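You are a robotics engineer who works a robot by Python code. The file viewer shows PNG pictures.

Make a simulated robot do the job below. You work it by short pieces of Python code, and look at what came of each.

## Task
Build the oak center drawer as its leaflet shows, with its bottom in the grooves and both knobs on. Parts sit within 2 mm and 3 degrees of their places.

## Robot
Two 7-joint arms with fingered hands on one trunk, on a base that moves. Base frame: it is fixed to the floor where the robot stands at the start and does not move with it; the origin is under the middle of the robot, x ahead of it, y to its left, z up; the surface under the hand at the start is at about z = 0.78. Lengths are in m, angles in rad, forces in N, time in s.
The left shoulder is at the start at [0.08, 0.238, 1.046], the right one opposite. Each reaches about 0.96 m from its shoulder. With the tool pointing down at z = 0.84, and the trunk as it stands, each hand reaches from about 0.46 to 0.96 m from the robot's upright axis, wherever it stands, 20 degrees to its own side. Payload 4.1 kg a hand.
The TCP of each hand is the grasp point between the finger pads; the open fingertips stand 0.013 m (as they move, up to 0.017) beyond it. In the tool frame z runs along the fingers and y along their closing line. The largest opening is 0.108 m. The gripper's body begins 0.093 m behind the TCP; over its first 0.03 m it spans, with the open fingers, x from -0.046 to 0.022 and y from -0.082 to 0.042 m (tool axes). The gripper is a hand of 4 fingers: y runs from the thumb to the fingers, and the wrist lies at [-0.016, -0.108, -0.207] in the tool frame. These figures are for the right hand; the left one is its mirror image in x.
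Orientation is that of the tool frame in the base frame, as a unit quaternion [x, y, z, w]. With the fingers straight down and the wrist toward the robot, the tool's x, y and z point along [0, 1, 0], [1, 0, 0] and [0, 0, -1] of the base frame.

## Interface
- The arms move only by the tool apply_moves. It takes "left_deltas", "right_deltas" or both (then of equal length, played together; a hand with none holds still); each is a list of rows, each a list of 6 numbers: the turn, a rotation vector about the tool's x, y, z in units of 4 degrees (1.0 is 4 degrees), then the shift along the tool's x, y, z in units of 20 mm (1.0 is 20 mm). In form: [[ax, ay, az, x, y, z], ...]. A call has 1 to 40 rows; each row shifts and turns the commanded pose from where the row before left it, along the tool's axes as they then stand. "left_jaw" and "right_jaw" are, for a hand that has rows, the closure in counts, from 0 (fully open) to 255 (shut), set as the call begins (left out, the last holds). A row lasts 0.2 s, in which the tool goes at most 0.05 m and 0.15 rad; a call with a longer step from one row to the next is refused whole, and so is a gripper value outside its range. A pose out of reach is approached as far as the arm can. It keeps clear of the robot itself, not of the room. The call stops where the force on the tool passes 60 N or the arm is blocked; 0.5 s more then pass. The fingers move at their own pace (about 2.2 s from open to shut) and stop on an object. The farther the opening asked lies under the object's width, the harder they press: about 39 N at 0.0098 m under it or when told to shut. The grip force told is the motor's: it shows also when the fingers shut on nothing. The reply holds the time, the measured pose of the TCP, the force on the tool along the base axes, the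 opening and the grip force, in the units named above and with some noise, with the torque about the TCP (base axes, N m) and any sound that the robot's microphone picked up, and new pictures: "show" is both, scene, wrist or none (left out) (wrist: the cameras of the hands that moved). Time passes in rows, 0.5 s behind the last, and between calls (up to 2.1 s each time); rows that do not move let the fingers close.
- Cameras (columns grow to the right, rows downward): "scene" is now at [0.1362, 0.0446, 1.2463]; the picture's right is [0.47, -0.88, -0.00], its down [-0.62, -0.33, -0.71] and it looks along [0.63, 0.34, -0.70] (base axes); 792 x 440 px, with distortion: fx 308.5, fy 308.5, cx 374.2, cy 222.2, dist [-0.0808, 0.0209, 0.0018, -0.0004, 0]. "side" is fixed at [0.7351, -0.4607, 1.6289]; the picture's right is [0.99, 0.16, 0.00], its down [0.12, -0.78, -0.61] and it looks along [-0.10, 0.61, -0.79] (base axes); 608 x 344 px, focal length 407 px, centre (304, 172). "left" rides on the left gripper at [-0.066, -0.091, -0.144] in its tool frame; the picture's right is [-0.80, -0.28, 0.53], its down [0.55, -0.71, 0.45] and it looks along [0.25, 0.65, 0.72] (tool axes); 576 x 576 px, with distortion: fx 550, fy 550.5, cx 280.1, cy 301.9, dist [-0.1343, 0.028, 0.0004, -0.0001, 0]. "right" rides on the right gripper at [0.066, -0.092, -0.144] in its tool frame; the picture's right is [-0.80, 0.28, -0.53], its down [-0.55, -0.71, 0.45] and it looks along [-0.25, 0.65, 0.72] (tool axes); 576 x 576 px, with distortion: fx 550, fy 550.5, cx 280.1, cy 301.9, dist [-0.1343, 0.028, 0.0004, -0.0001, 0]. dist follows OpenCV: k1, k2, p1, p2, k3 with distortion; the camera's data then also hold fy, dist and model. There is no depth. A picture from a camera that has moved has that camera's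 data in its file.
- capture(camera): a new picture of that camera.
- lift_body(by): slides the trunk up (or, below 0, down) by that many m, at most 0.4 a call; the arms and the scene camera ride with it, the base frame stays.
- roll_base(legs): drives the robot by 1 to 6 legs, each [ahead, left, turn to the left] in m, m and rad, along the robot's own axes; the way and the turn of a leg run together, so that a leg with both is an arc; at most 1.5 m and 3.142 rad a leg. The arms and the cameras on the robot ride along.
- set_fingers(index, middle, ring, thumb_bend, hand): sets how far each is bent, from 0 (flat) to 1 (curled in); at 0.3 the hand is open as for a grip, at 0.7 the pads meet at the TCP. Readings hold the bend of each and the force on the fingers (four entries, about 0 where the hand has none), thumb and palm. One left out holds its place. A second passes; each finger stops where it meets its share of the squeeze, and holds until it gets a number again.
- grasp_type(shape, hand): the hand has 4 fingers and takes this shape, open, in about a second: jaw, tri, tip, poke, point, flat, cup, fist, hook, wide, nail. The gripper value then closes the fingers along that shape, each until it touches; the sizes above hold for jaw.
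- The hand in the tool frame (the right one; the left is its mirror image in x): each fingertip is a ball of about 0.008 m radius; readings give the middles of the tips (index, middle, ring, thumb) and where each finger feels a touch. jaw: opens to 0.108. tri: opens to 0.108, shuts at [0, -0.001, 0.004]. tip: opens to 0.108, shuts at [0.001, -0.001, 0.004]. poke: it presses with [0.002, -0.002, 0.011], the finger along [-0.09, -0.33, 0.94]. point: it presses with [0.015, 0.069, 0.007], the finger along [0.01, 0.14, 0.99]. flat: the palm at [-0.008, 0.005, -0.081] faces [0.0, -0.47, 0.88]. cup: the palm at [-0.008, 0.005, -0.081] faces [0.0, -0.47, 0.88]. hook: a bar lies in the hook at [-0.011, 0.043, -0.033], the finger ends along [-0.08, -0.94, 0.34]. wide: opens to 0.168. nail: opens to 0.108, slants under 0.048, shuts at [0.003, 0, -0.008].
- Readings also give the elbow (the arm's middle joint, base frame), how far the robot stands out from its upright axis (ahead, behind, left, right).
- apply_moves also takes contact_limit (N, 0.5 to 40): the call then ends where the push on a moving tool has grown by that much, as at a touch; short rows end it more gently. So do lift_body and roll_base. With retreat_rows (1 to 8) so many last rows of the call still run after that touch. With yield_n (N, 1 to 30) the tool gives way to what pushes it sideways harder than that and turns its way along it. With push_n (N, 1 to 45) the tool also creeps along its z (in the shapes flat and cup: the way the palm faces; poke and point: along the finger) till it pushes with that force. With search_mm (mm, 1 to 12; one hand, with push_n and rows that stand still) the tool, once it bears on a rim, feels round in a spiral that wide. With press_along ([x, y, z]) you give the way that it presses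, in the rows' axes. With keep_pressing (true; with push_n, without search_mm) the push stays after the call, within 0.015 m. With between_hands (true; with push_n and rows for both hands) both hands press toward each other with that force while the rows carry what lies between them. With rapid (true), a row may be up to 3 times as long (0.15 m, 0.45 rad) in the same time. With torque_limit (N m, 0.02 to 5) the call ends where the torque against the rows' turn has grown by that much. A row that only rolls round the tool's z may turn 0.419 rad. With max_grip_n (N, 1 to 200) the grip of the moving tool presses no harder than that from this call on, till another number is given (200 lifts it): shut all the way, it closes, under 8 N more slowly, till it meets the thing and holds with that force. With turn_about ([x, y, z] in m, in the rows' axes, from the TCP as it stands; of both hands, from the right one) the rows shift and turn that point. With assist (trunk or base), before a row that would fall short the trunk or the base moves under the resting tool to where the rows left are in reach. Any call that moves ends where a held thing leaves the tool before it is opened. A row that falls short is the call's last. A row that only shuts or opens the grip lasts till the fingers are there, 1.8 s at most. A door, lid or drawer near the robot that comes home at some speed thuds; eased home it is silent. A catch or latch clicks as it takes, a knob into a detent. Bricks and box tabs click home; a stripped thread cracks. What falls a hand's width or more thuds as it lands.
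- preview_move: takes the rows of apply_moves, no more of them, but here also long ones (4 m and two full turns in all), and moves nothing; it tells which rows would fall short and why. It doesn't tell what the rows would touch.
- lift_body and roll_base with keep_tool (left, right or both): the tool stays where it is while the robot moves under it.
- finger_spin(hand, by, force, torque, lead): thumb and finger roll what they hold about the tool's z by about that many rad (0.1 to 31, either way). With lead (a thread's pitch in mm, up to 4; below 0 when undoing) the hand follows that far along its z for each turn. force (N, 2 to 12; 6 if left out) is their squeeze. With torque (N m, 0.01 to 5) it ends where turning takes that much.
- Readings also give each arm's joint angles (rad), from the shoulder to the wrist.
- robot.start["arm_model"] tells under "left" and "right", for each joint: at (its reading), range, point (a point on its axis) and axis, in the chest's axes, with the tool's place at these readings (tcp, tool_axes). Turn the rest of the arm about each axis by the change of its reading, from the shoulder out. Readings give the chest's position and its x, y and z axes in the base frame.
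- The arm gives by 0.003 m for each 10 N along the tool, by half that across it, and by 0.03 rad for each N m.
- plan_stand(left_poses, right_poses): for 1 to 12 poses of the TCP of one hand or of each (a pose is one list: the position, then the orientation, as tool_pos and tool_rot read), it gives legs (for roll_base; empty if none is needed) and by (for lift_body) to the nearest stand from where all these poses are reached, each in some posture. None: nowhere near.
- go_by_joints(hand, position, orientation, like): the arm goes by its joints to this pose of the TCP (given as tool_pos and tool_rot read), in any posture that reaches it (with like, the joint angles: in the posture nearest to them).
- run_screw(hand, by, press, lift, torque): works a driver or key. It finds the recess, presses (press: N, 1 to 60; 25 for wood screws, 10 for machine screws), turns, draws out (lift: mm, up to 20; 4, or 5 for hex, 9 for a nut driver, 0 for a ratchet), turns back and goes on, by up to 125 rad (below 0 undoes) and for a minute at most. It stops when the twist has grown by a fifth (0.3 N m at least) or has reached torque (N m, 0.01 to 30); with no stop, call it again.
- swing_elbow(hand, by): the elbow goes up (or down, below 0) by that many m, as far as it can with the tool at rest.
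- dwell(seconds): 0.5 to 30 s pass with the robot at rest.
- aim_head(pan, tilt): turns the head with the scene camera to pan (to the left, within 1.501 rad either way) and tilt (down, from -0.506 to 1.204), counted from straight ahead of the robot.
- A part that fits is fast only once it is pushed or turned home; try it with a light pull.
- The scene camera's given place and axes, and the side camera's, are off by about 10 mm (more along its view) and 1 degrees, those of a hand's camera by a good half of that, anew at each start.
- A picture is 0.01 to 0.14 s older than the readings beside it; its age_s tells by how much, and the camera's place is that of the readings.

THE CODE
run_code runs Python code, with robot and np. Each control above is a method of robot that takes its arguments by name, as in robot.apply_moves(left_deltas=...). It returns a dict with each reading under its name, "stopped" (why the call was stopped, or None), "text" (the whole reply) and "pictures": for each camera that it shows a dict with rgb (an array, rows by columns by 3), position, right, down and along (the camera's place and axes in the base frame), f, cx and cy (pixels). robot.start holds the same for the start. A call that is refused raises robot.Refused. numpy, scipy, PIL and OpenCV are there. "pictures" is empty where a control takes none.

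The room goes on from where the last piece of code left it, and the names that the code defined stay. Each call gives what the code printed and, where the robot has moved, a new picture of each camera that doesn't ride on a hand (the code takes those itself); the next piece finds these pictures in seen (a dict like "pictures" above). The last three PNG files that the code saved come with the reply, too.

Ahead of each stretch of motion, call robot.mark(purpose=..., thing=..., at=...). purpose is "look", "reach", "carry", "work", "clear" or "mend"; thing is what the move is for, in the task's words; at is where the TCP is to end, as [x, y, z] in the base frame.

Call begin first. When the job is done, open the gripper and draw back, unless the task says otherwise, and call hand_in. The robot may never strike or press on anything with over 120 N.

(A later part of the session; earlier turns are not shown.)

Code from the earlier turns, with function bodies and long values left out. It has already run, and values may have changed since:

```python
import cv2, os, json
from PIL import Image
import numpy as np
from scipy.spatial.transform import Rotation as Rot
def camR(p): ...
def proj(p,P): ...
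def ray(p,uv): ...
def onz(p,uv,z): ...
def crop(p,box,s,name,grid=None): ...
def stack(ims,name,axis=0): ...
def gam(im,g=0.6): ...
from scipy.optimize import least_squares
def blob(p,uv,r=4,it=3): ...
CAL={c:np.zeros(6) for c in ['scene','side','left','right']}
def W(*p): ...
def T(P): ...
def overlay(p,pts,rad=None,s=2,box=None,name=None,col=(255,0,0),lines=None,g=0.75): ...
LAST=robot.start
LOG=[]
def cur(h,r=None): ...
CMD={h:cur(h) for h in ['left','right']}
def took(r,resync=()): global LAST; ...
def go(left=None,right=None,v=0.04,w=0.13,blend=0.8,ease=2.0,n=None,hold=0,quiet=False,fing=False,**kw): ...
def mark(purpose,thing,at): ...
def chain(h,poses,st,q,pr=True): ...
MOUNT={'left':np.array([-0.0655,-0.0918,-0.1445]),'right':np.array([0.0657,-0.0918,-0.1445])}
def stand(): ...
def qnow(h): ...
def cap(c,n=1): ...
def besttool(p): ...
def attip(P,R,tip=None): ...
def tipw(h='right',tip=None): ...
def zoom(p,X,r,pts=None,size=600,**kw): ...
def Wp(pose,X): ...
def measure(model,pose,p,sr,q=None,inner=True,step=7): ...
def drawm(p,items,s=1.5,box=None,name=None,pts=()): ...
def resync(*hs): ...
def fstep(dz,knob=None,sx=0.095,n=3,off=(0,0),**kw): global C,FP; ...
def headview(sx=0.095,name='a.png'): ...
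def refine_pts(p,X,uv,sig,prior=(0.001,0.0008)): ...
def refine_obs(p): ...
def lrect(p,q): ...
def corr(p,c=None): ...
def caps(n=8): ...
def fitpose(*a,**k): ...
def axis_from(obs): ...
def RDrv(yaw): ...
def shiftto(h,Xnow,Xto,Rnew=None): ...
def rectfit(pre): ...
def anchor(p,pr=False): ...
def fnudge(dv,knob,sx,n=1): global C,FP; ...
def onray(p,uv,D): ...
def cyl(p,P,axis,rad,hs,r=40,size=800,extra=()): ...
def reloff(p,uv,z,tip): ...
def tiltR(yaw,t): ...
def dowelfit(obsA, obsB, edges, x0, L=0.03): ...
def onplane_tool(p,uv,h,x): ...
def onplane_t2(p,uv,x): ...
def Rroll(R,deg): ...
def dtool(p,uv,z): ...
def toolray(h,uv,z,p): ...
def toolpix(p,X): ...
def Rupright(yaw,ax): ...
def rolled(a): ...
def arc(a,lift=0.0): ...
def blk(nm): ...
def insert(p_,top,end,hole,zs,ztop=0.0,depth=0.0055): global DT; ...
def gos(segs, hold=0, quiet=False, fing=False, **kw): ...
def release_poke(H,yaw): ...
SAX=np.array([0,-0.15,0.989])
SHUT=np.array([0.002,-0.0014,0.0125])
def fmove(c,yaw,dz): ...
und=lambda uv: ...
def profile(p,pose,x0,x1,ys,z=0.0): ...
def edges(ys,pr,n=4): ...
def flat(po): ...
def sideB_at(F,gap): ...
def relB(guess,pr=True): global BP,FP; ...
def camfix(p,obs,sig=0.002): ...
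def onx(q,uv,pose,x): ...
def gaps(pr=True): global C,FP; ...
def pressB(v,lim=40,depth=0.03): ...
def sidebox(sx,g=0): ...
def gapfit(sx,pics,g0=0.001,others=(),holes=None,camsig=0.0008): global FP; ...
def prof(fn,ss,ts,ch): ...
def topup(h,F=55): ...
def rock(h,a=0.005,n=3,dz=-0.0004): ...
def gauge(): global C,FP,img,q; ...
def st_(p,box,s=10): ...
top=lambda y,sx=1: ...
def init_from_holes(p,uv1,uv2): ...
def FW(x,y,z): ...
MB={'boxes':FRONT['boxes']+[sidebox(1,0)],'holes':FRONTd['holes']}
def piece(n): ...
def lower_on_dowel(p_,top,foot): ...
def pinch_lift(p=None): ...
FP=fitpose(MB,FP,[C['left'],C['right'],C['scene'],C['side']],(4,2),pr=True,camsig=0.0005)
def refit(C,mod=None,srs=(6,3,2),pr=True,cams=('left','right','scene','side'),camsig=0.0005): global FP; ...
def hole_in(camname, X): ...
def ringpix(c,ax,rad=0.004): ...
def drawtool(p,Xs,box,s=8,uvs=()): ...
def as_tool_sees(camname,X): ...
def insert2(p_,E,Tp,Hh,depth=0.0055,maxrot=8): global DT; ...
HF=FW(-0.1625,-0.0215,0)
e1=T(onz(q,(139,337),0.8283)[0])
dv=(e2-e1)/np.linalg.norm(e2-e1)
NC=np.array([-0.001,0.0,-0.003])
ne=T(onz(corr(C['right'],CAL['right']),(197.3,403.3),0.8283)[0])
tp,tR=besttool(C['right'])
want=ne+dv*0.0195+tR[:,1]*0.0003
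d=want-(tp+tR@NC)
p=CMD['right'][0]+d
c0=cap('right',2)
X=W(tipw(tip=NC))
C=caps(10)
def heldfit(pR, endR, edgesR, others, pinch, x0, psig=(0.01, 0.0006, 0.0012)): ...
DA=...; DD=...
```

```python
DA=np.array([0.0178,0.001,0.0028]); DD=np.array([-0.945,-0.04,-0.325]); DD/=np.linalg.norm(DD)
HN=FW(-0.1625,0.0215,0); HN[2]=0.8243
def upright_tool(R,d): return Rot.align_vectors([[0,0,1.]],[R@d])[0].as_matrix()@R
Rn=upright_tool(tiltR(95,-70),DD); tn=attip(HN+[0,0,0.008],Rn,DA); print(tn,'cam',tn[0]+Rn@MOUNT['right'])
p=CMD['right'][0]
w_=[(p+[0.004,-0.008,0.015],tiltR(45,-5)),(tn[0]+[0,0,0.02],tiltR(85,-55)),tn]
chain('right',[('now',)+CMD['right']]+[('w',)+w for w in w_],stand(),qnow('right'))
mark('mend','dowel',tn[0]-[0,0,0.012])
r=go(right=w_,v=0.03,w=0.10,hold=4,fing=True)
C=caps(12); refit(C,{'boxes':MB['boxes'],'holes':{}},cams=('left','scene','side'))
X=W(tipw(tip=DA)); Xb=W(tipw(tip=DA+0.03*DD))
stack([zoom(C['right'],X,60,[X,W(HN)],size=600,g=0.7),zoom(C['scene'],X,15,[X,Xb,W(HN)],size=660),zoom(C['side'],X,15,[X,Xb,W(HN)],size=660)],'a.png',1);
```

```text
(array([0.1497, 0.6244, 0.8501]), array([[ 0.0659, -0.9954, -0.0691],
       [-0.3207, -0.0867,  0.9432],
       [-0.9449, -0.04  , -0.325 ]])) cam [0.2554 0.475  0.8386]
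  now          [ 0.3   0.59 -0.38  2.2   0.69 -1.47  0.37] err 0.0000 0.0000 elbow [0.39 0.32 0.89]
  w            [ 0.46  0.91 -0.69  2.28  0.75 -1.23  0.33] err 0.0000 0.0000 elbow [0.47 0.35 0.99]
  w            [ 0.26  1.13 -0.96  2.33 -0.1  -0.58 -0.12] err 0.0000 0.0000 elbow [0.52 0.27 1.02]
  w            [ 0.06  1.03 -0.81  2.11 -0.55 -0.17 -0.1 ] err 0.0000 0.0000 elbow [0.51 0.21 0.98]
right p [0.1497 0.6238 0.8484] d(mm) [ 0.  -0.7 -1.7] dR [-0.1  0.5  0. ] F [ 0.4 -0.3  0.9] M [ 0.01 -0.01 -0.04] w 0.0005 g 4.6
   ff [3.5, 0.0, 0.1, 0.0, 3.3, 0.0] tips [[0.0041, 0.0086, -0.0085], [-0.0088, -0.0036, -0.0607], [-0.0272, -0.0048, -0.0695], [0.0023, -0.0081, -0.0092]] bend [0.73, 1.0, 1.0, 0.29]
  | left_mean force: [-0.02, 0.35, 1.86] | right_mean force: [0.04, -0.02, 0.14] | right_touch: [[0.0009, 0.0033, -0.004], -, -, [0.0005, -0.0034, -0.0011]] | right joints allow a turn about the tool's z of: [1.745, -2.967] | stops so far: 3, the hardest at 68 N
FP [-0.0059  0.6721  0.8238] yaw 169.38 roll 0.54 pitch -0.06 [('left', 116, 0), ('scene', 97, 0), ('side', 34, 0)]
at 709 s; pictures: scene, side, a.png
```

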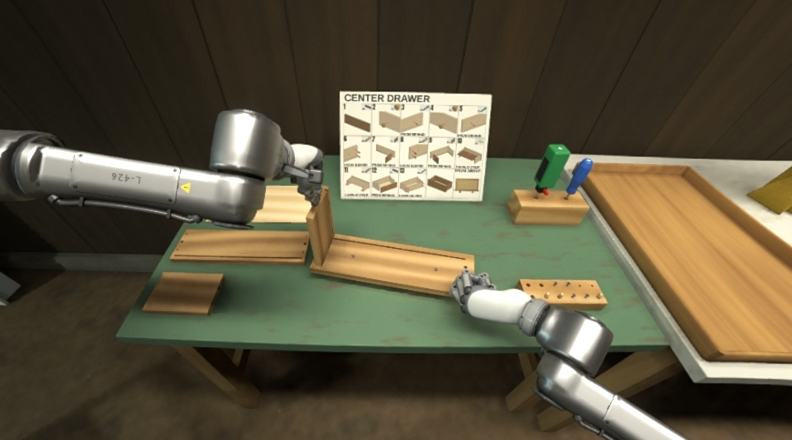

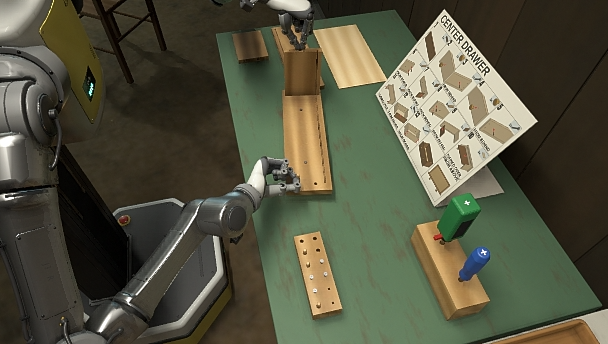

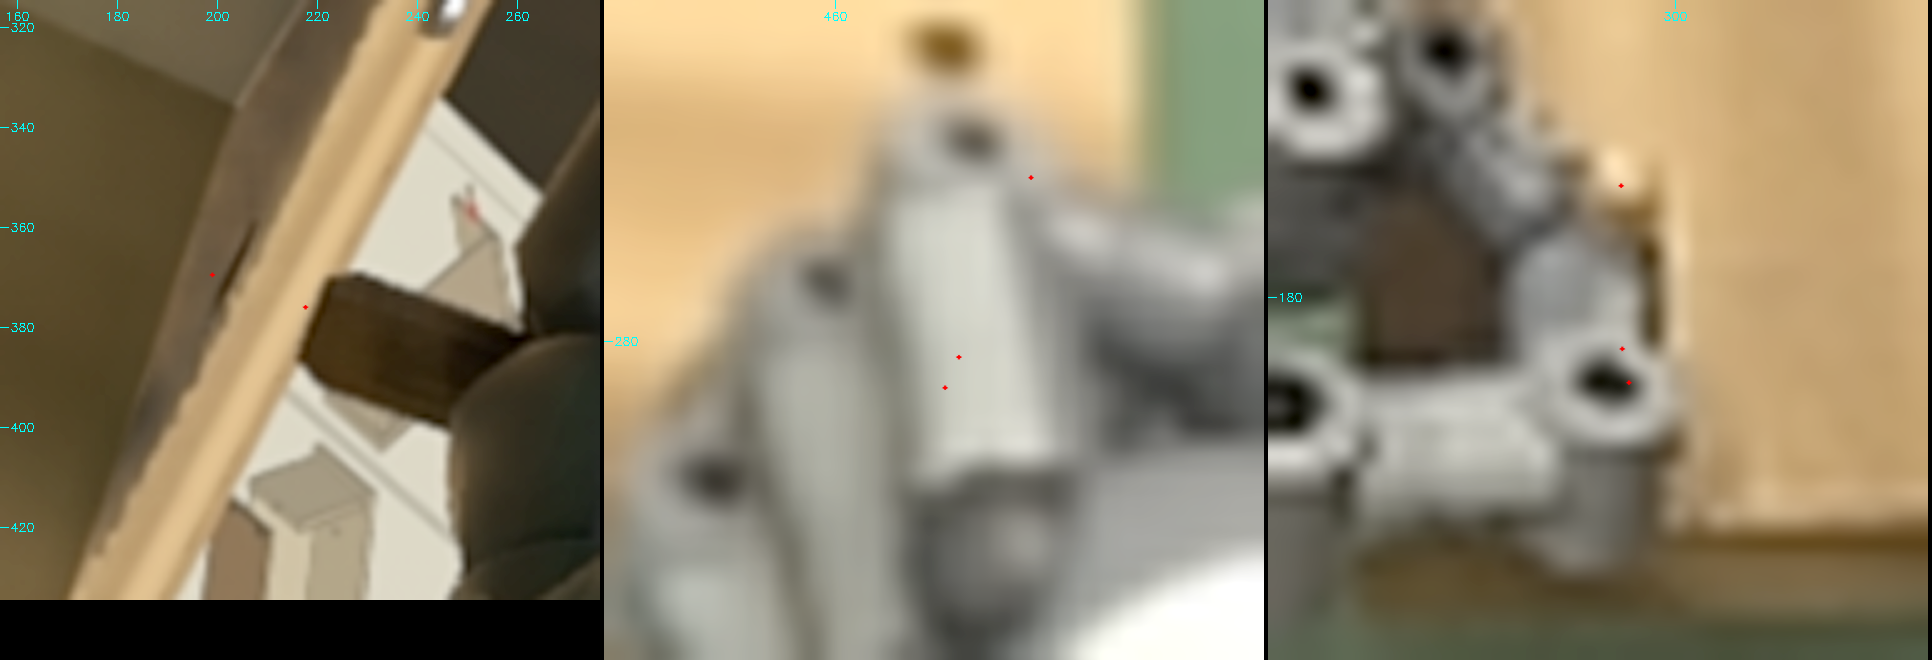

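```python
S2=cap('side',30); anchor(S2); pR=cap('right',12); anchor(pR,True)
stack([gam(crop(S2,(286,166,318,192),30,None,2),0.9),gam(crop(pR,(185,345,275,420),10,None,10),0.55)],'a.png',1)
stack([drawm(pR,[(MB,FP)],s=1.6),gam(C['left']['rgb'])],'b.png',1)
print(proj(corr(S2),W(np.array([HN,HF,HN+[0,0,0.008],HN+[0,0,0.038]]))))
print(blob(S2,(313.5,183.3),2.5))
```

```text
right (27, 0, 24) mad 0.16 [ 0.03 -0.02  0.02] [-1.3  0.9  0.1]
[[297.9088 183.8917]
 [315.4195 183.2169]
 [297.8865 181.9473]
 [297.8005 174.4266]]
[315.0688 183.262 ]
at 709 s; pictures: a.png, b.png
```

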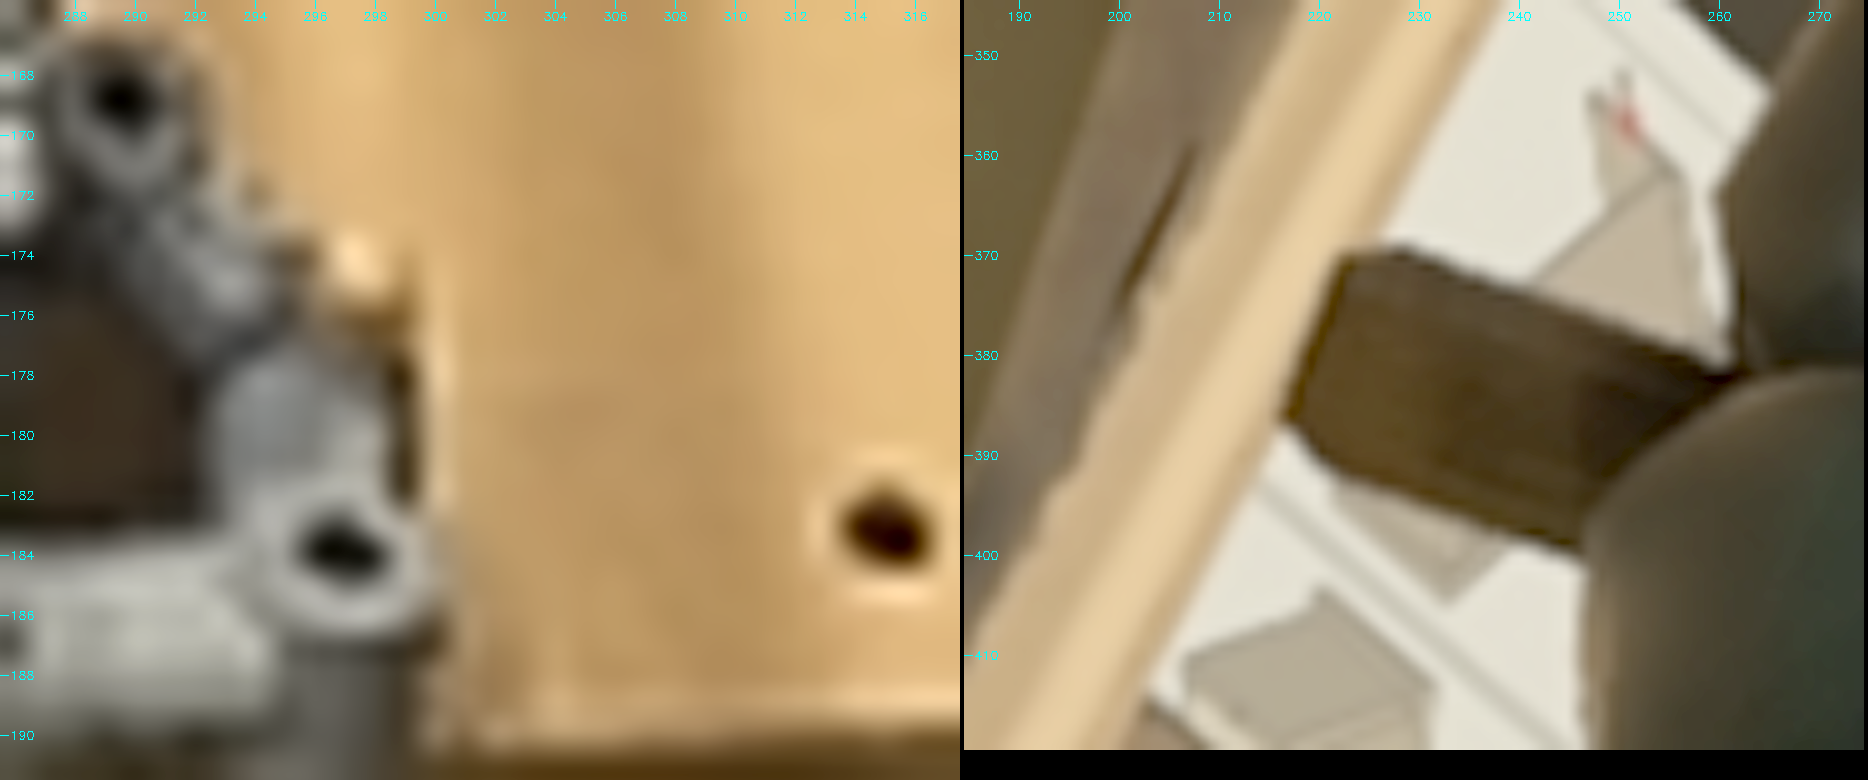

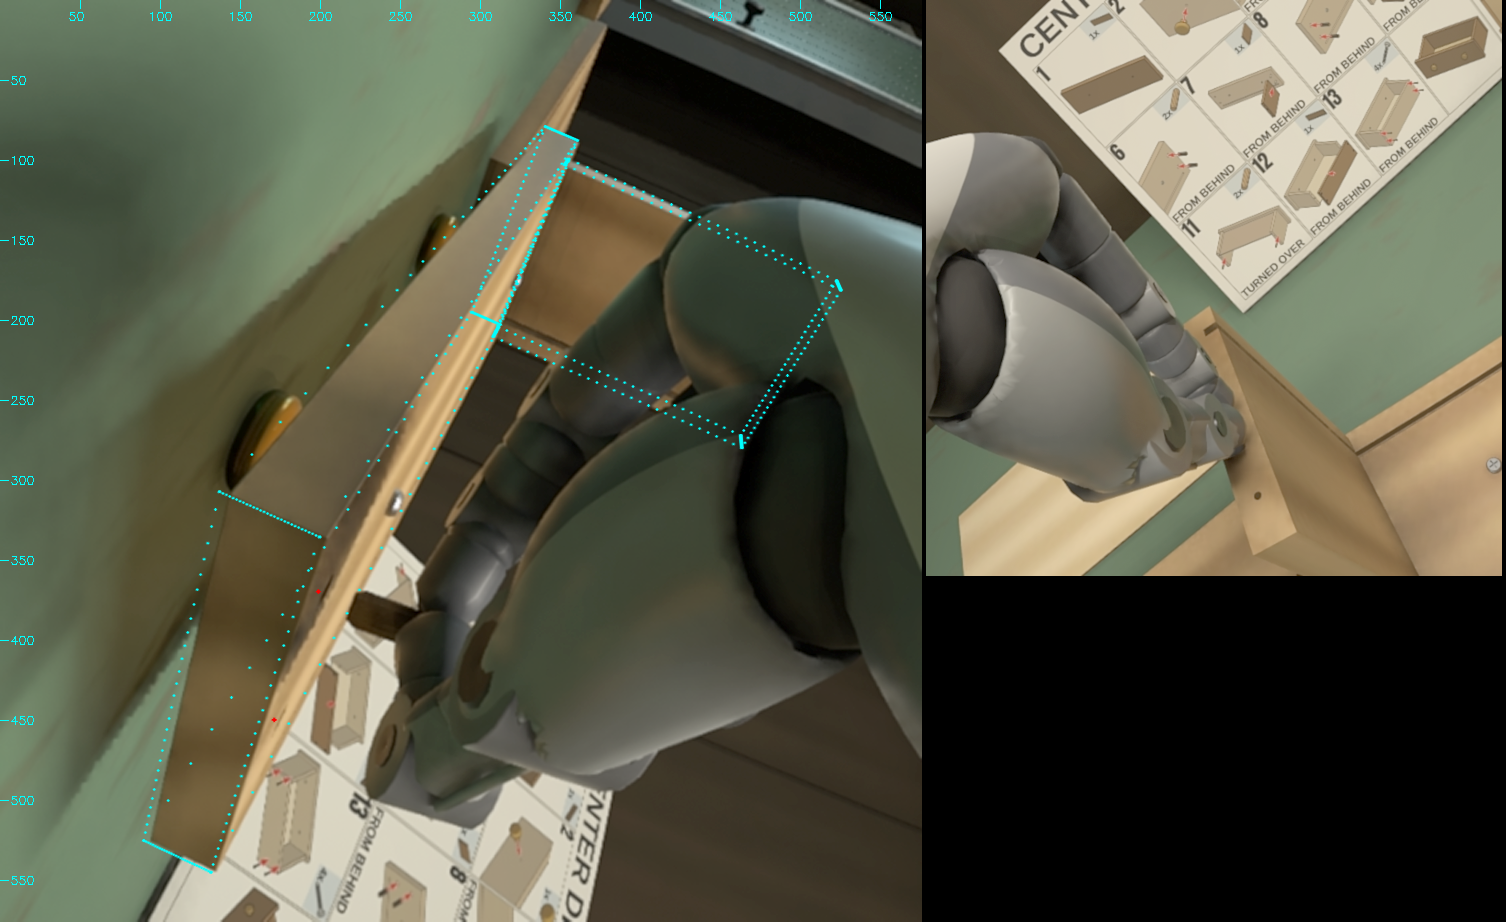

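```python
FPs=FP; m0={'boxes':MB['boxes'],'holes':{}}
def fitcam(p,mod,po,srs=(8,4,2),extra=()):
    # move only this camera (6 dof) onto the model
    x=np.zeros(6); base=CAL[p['name']]+p.get('E',0)
    for sr in srs:
        m=measure(mod,po,p,sr,corr(p,base+x))
        def f(x):
            q=corr(p,base+x); r=[((proj(q,Wp(po,m['EX']))-m['EU'])*m['EN']).sum(1)/0.6,x[:3]/0.002,x[3:]/0.002]
            for X,uv in extra: r.append((proj(q,W(X))[0]-uv)/0.3)
            return np.concatenate(r)
        s=least_squares(f,x,x_scale=1e-3,loss='cauchy',f_scale=1.5); x=s.x
    print(len(m['EX']),'mad',np.median(np.abs(s.fun)).round(2),x.round(4)); return corr(p,base+x)
HN=FW(-0.1625,0.0215,0); HF=FW(-0.1625,-0.0215,0)
qR=fitcam(pR,m0,FP,extra=[(HN,np.array([203.6,367.6]))]); print(proj(qR,W(np.array([HN,HF]))))
qS=corr(S2); offS=np.array([315.07,183.26])-proj(qS,W(HF))[0]
q0=corr(pR,CAL['right']); tp,tR=besttool(pR)
def to_tool(X): return tR.T@(T(q0['position']+camR(q0)@(camR(qR).T@(W(X)-qR['position'])))-tp)
pinch=np.array([0.0007,0,-0.0015])
def f(x):
    A=x[:3]; d=np.r_[x[3:],1]; d/=np.linalg.norm(d); r=list((proj(qR,W(A))[0]-(219.5,378.4))/0.6)
    for q,uv,s,off in [(qR,(229,368.8),.00015,0),(qR,(259,380.5),.00015,0),(qR,(222,392.3),.00015,0),(qR,(245,400.8),.00015,0),(qS,(299.4,179),.0006,offS),(qS,(299.4,181.5),.0006,offS)]:
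        rd=T(ray(q,np.array(uv)-off)[0]); n=np.cross(rd,d); n/=np.linalg.norm(n); r.append((abs((T(q['position'])-A)@n)-0.004)/s)
    r+=list((proj(qS,W(A+0.03*d))[0]+offS-(297.55,174.45))/0.25)
    a=to_tool(A); dd=to_tool(A+d)-a; c=a+dd*((pinch-a)@dd); r+=list((c-pinch)/(0.01,0.0006,0.0015)); return np.array(r)
s=least_squares(f,np.r_[HN+[0,0,0.006],0,0],x_scale=[1e-3]*3+[.03]*2); sd=np.sqrt(np.diag(np.linalg.inv(s.jac.T@s.jac)))
A=s.x[:3]; d=np.r_[s.x[3:],1]; d/=np.linalg.norm(d)
print('res',s.fun.round(1)); print('end-hole mm',((A-HN)*1000).round(2),'sd',(sd[:3]*1000).round(2),'lean deg',np.degrees(s.x[3:]).round(1),np.degrees(sd[3:]).round(1))
DA=to_tool(A); DD=to_tool(A+d)-DA; print(DA,DD)
Image.fromarray(gam(crop(pR,(285,80,385,225),8,None,10),0.6)).save('a.png')
```

```text
184 mad 0.35 [ 0.0068  0.0039  0.0033 -0.0012  0.0007 -0.0035]
[[201.8016 369.8218]
 [174.1335 449.4021]]
res [ 0.2 -0.4 -0.3 -0.2 -0.2 -1.3  0.6  0.2 -0.8 -0.1 -0.1  1.6  1.2]
end-hole mm [-0.47  0.92  6.34] sd [0.48 0.64 0.2 ] lean deg [-1.8 -0.9] [1.4 1.8]
[0.0167 0.0009 0.0062] [-0.9408  0.0051 -0.3389]
at 709 s; pictures: a.png
```

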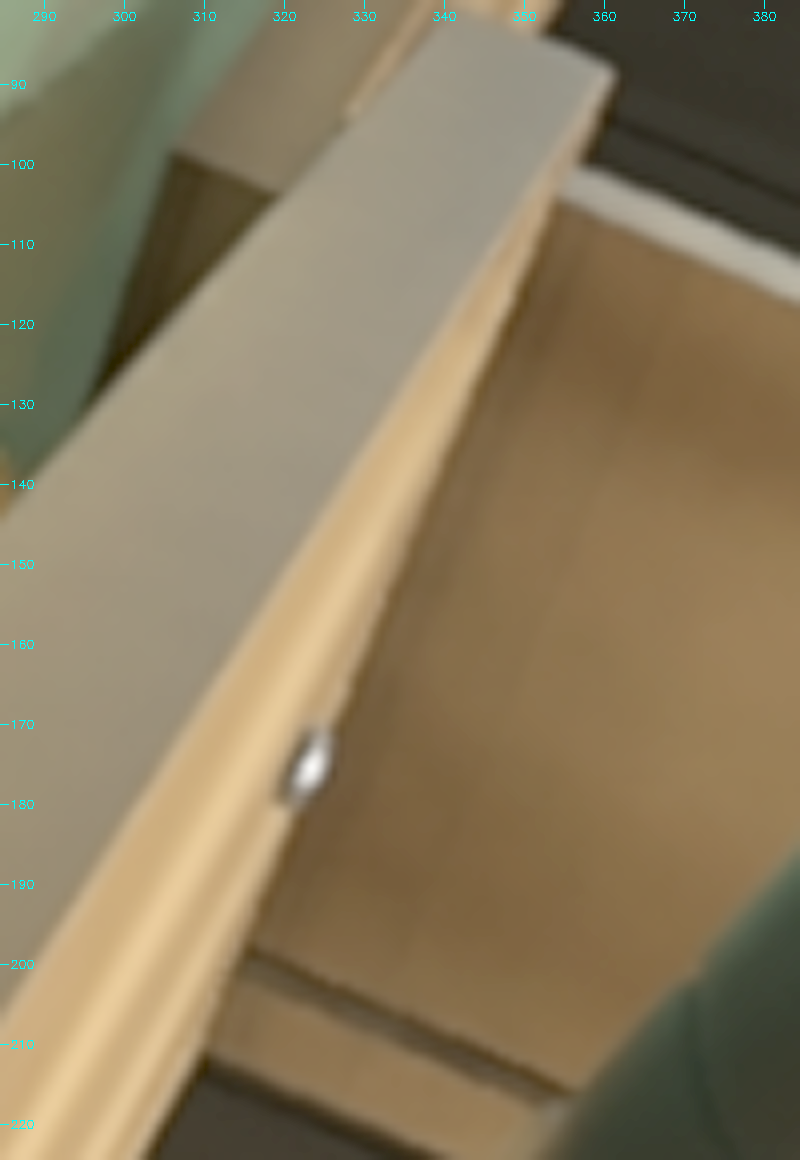

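```python
def drawq(p,q,Xs,box,s=10,g=0.6):
    im=gam(crop(p,box,s,None,10),g)
    for uv in proj(q,W(np.array(Xs))): cv2.circle(im,(int((uv[0]-box[0]+.5)*s),int((uv[1]-box[1]+.5)*s)),1,(255,0,0),-1)
    return im
cor=[FW(-0.1821,0.0517,z) for z in np.linspace(-0.018,0,10)]+[FW(-0.1821,y,0) for y in np.linspace(-0.0603,0.0517,60)]+[FW(x,0.0517,0) for x in np.linspace(-0.1821,-0.1,30)]
b1=(180,330,230,390); b2=(150,425,200,485)
raw=lambda b:np.clip((crop(pR,b,14,None,10).astype(float)-20)*1.6,0,255).astype(np.uint8)
stack([raw(b1),drawq(pR,qR,ringpix(HN,[0,0,1])+cor,b1,14)],'a.png',1)
stack([gam(crop(pR,b2,14,None,10),1.2),drawq(pR,qR,ringpix(HF,[0,0,1])+cor,b2,14)],'b.png',1);
```

```text
at 709 s; pictures: a.png, b.png
```

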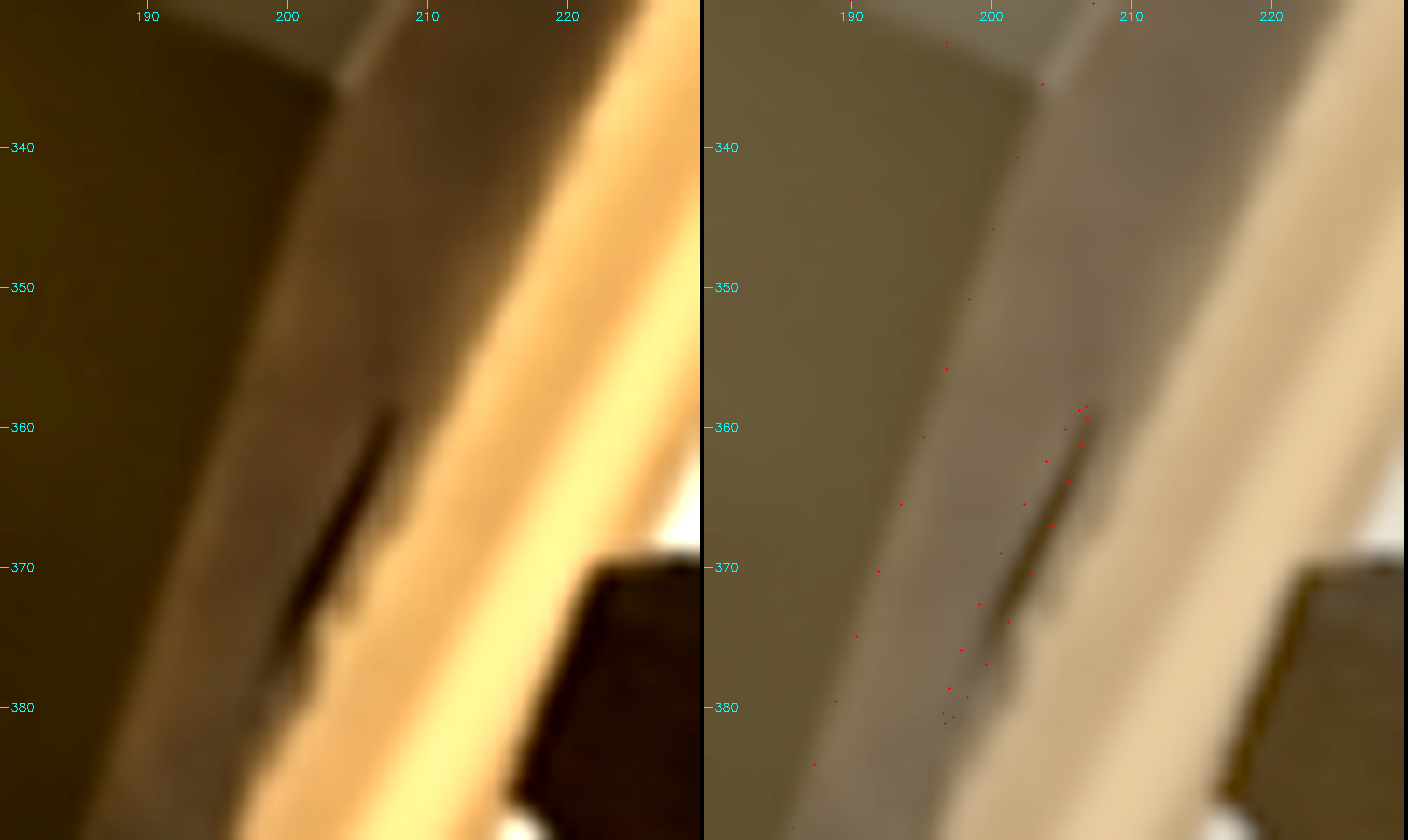

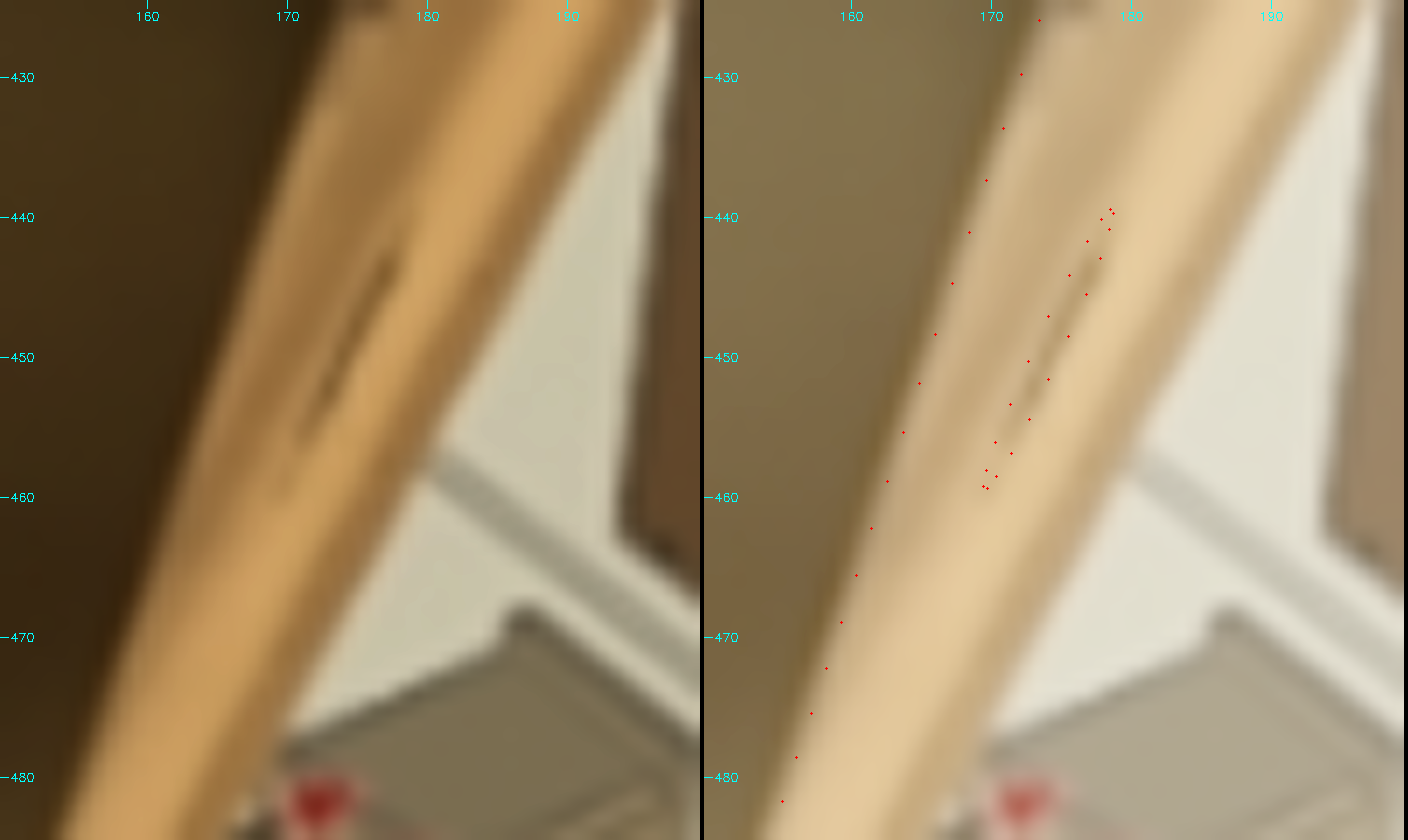

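```python
p=CMD['right'][0]+[0.0004,-0.0009,0]
z0_=cur('right')[0][2]
r=go(right=[p+[0,0,-0.002],p+[0,0,-0.0125]],v=0.0018,ease=0,blend=0.2,contact_limit=3,fing=True)
print('went down',z0_-cur('right')[0][2])
c1=cap('right',4); S2=cap('side',12)
stack([gam(crop(S2,(286,166,318,192),30,None,2),0.9),gam(crop(c1,(195,345,285,420),10,None,10),0.55)],'a.png',1);
```

```text
STOPPED: stopped in row 8 (right hand): the force on the tool changed by as much as was asked; the commanded pose now lies on the row's line, as far along as the tool got
right p [0.1486 0.6219 0.8365] d(mm) [-1.5 -1.7 -1.1] dR [-0.1  0.5  0. ] F [ 1.9 -0.1  0.1] M [-0.03  0.03  0.01] w 0.0 g 5.0
   ff [3.1, 0.0, 0.0, 0.0, 5.3, 0.0] tips [[0.0031, 0.008, -0.0078], [-0.0088, -0.0036, -0.0607], [-0.0272, -0.0048, -0.0695], [0.0017, -0.0078, -0.0078]] bend [0.73, 0.99, 1.0, 0.28]
  | right_touch: [[0.0, 0.0042, -0.0018], -, -, [-0.0012, -0.0034, -0.0004]] | right joints allow a turn about the tool's z of: [1.745, -2.443] | stops so far: 3, the hardest at 68 N | stopped in row 8 (right hand): the force on the tool changed by as much as was asked; the commanded pose now lies on the row's line, as far along as the tool got
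went down 0.011900000000000022
at 711 s; pictures: scene, side, a.png
```

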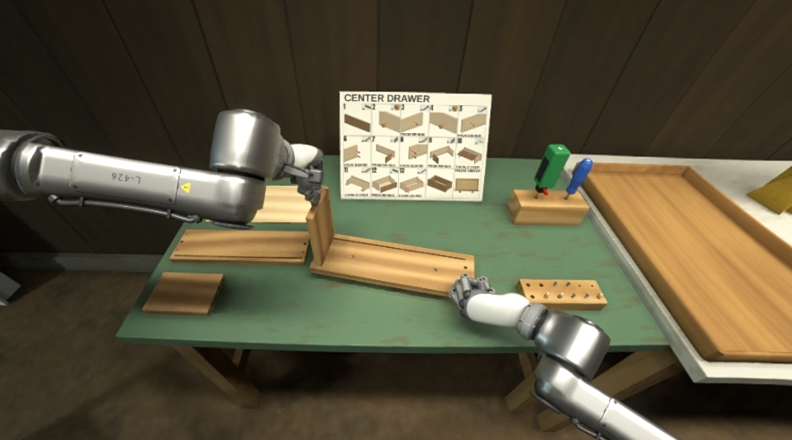

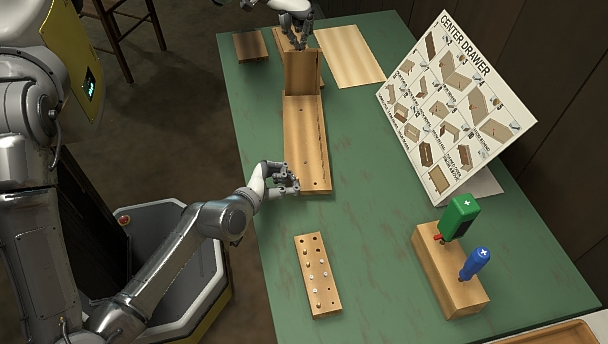

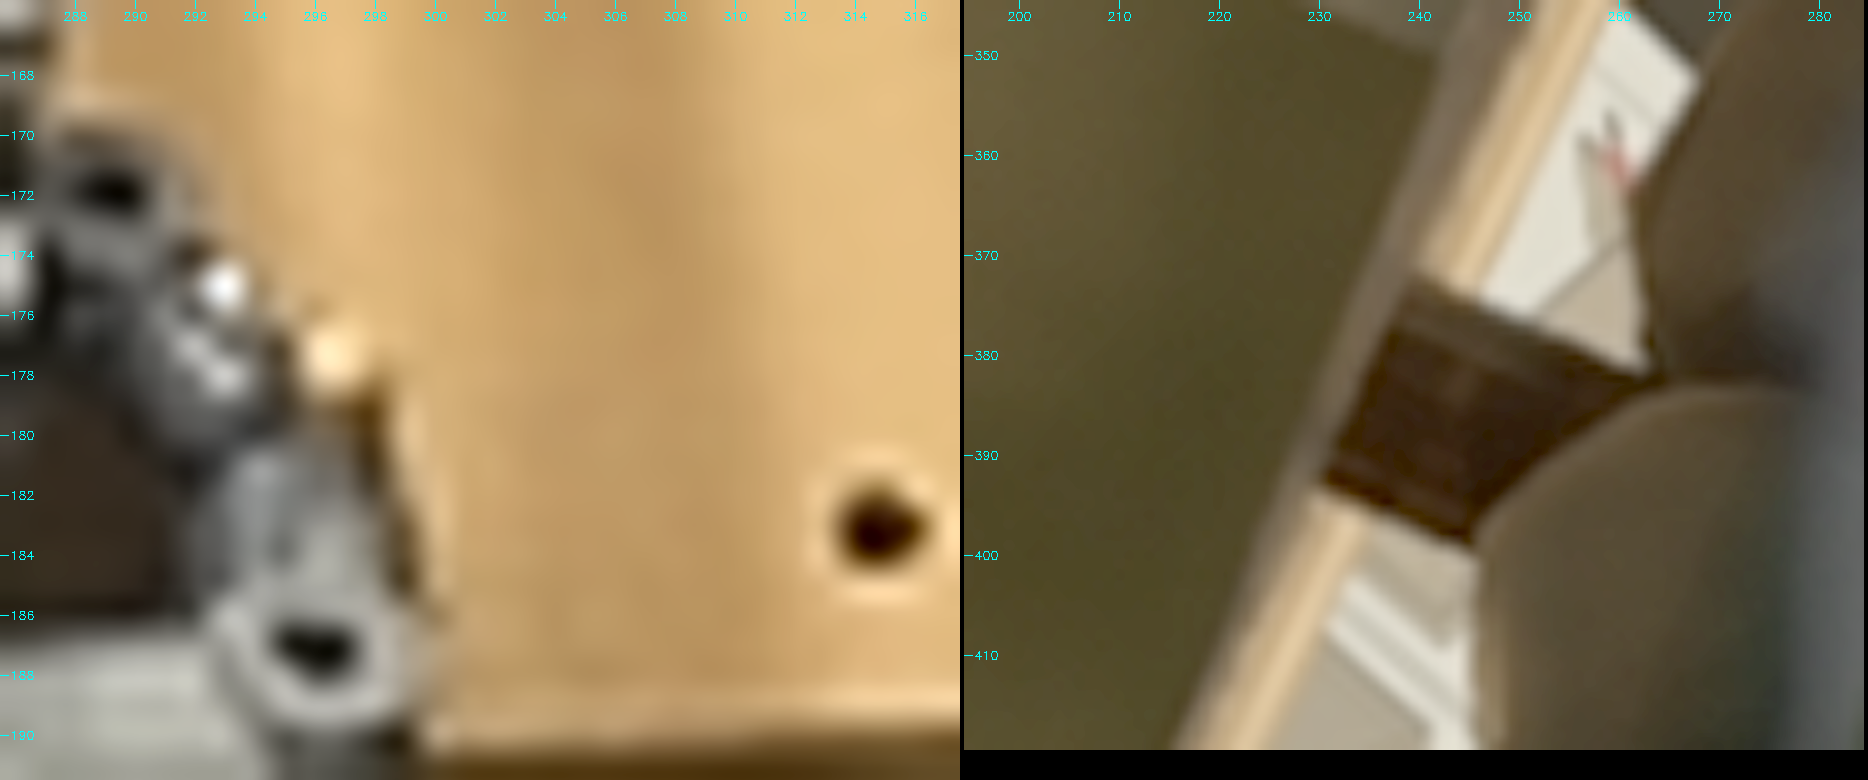

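```python
CMD['right']=cur('right'); p,R=CMD['right']
go(right=[p+[0.0006,0.0014,0]],n=1,ease=0,quiet=True)
p=CMD['right'][0]
HN=FW(-0.1625,0.0215,0); RS=Rupright(48,SAX); tg=attip(HN+[0,0,0.0255+0.005],RS,SHUT)
mark('work','dowel',tg[0]-[0,0,0.012])
r=gos([dict(right=[p],n=2,ease=0),dict(right=[p+[0.001,-0.008,0.012],(p+[0.002,-0.008,0.036],tiltR(85,-55)),(tg[0]+[0,0,0.014],RS)],w=0.12)],right_jaw=215,quiet=True)
took(robot.grasp_type(shape='tip',hand='right'))
r=gos([dict(right=[CMD['right'][0]],n=7,ease=0),dict(right=[tg],n=5,ease=1)],hold=2,right_jaw=255,max_grip_n=25,fing=True)
C=caps(4); refit(C,{'boxes':MB['boxes'],'holes':{'FL2':MB['holes']['FL2']}}); HN=FW(-0.1625,0.0215,0)
stack([cyl(C['right'],HN,[0,0,1],0.004,[0,0.025],r=45,size=720,extra=[W(tipw(tip=SHUT))]),cyl(C['scene'],HN,[0,0,1],0.004,[0,0.025],r=12,size=720,extra=[W(tipw(tip=SHUT))])],'a.png',1);
```

```text
right p [0.1515 0.6219 0.8682] d(mm) [-0.  -0.3  1. ] dR [ 0.3 -0.2 -0.2] F [ 0.4 -0.4  0. ] M [-0.   -0.01 -0.03] w 0.0 g 25.3
   ff [0.0, 0.0, 0.0, 0.1, 0.0, 0.0] tips [[0.0027, 0.0024, 0.0045], [-0.0093, -0.0024, -0.0628], [-0.0267, -0.0053, -0.0708], [0.0004, -0.0072, 0.0027]] bend [0.7, 1.0, 1.0, 0.71]
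  | left_mean force: [-0.37, -0.18, 0.34] | right_mean force: [0.01, -0.04, -0.28] | right joints allow a turn about the tool's z of: [1.745, -3.84] | stops so far: 3, the hardest at 68 N
FP [-0.006   0.6723  0.8241] yaw 169.51 roll 0.68 pitch -0.04 [('left', 116, 0), ('right', 212, 0), ('scene', 107, 0), ('side', 34, 1)]
at 725 s; pictures: scene, side, a.png
```

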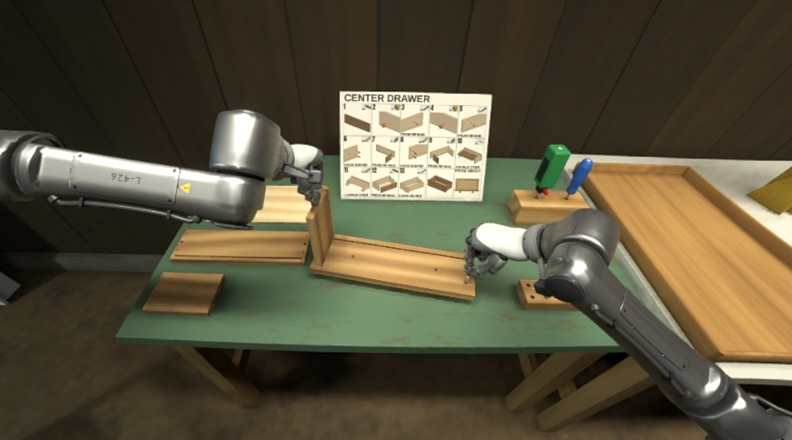

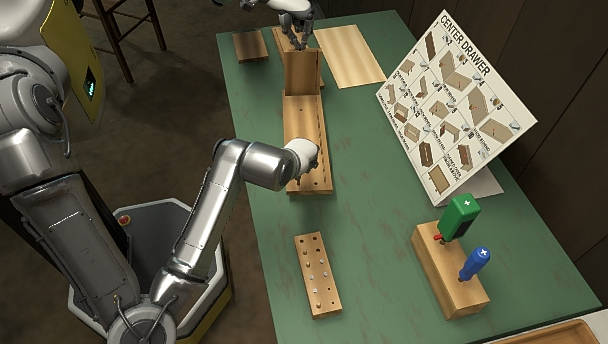

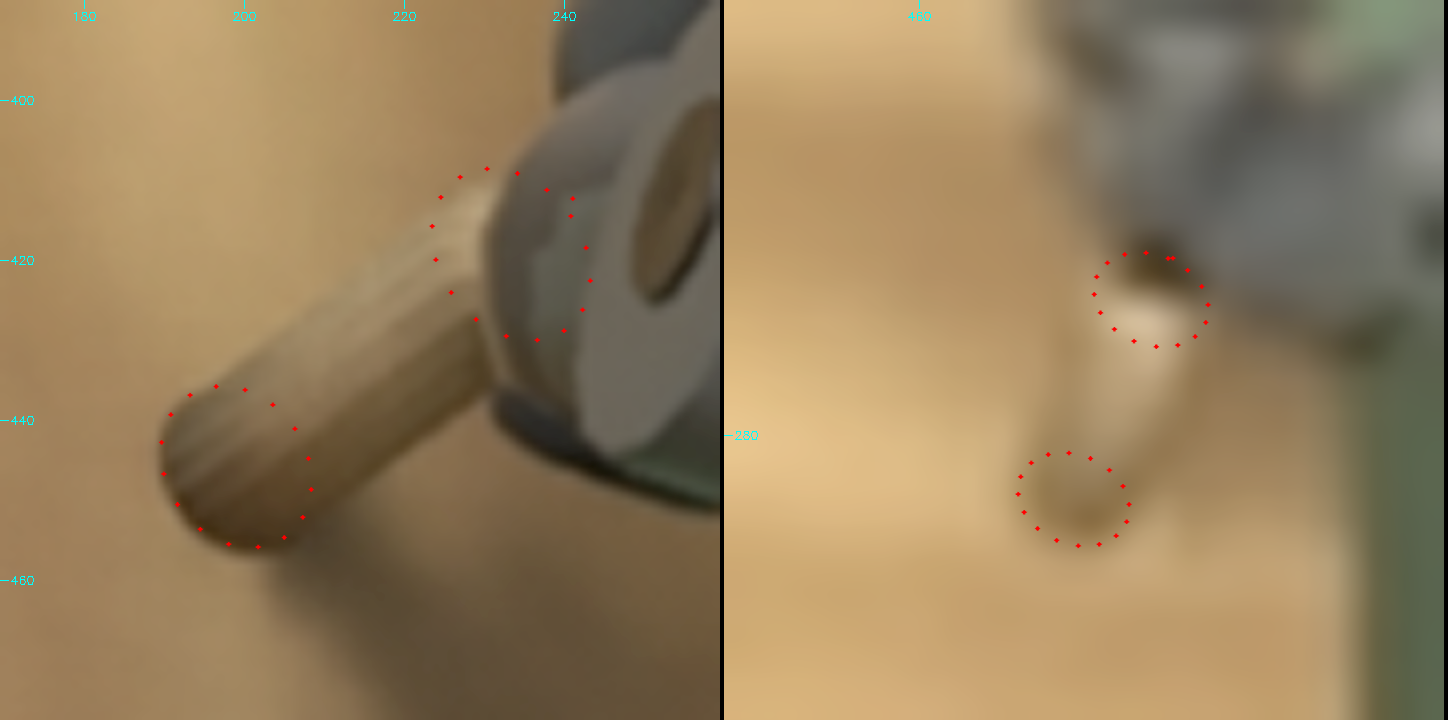

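```python
for L_ in LOG:
    if 475<L_['t']<512 and L_['right_shape']=='tip' and L_['right_grasp_force']>15:
        print(L_['t'],cur('right',L_)[0],np.array(L_['right_fingertips'])[[0,3]].round(4).tolist(),L_['right_finger forces'],L_.get('right_touch'),T(L_['right_ft_force']).round(1))
Hh=as_tool_sees('right',HN); tp,tR=besttool(C['right']); print(Hh,tR.T@(Hh+[0,0,0.031]-tp))
```

```text
[0.1503 0.6212 0.8246] [ 0.0024 -0.0019  0.0125]
at 725 s; pictures: none, as the robot has not moved
```

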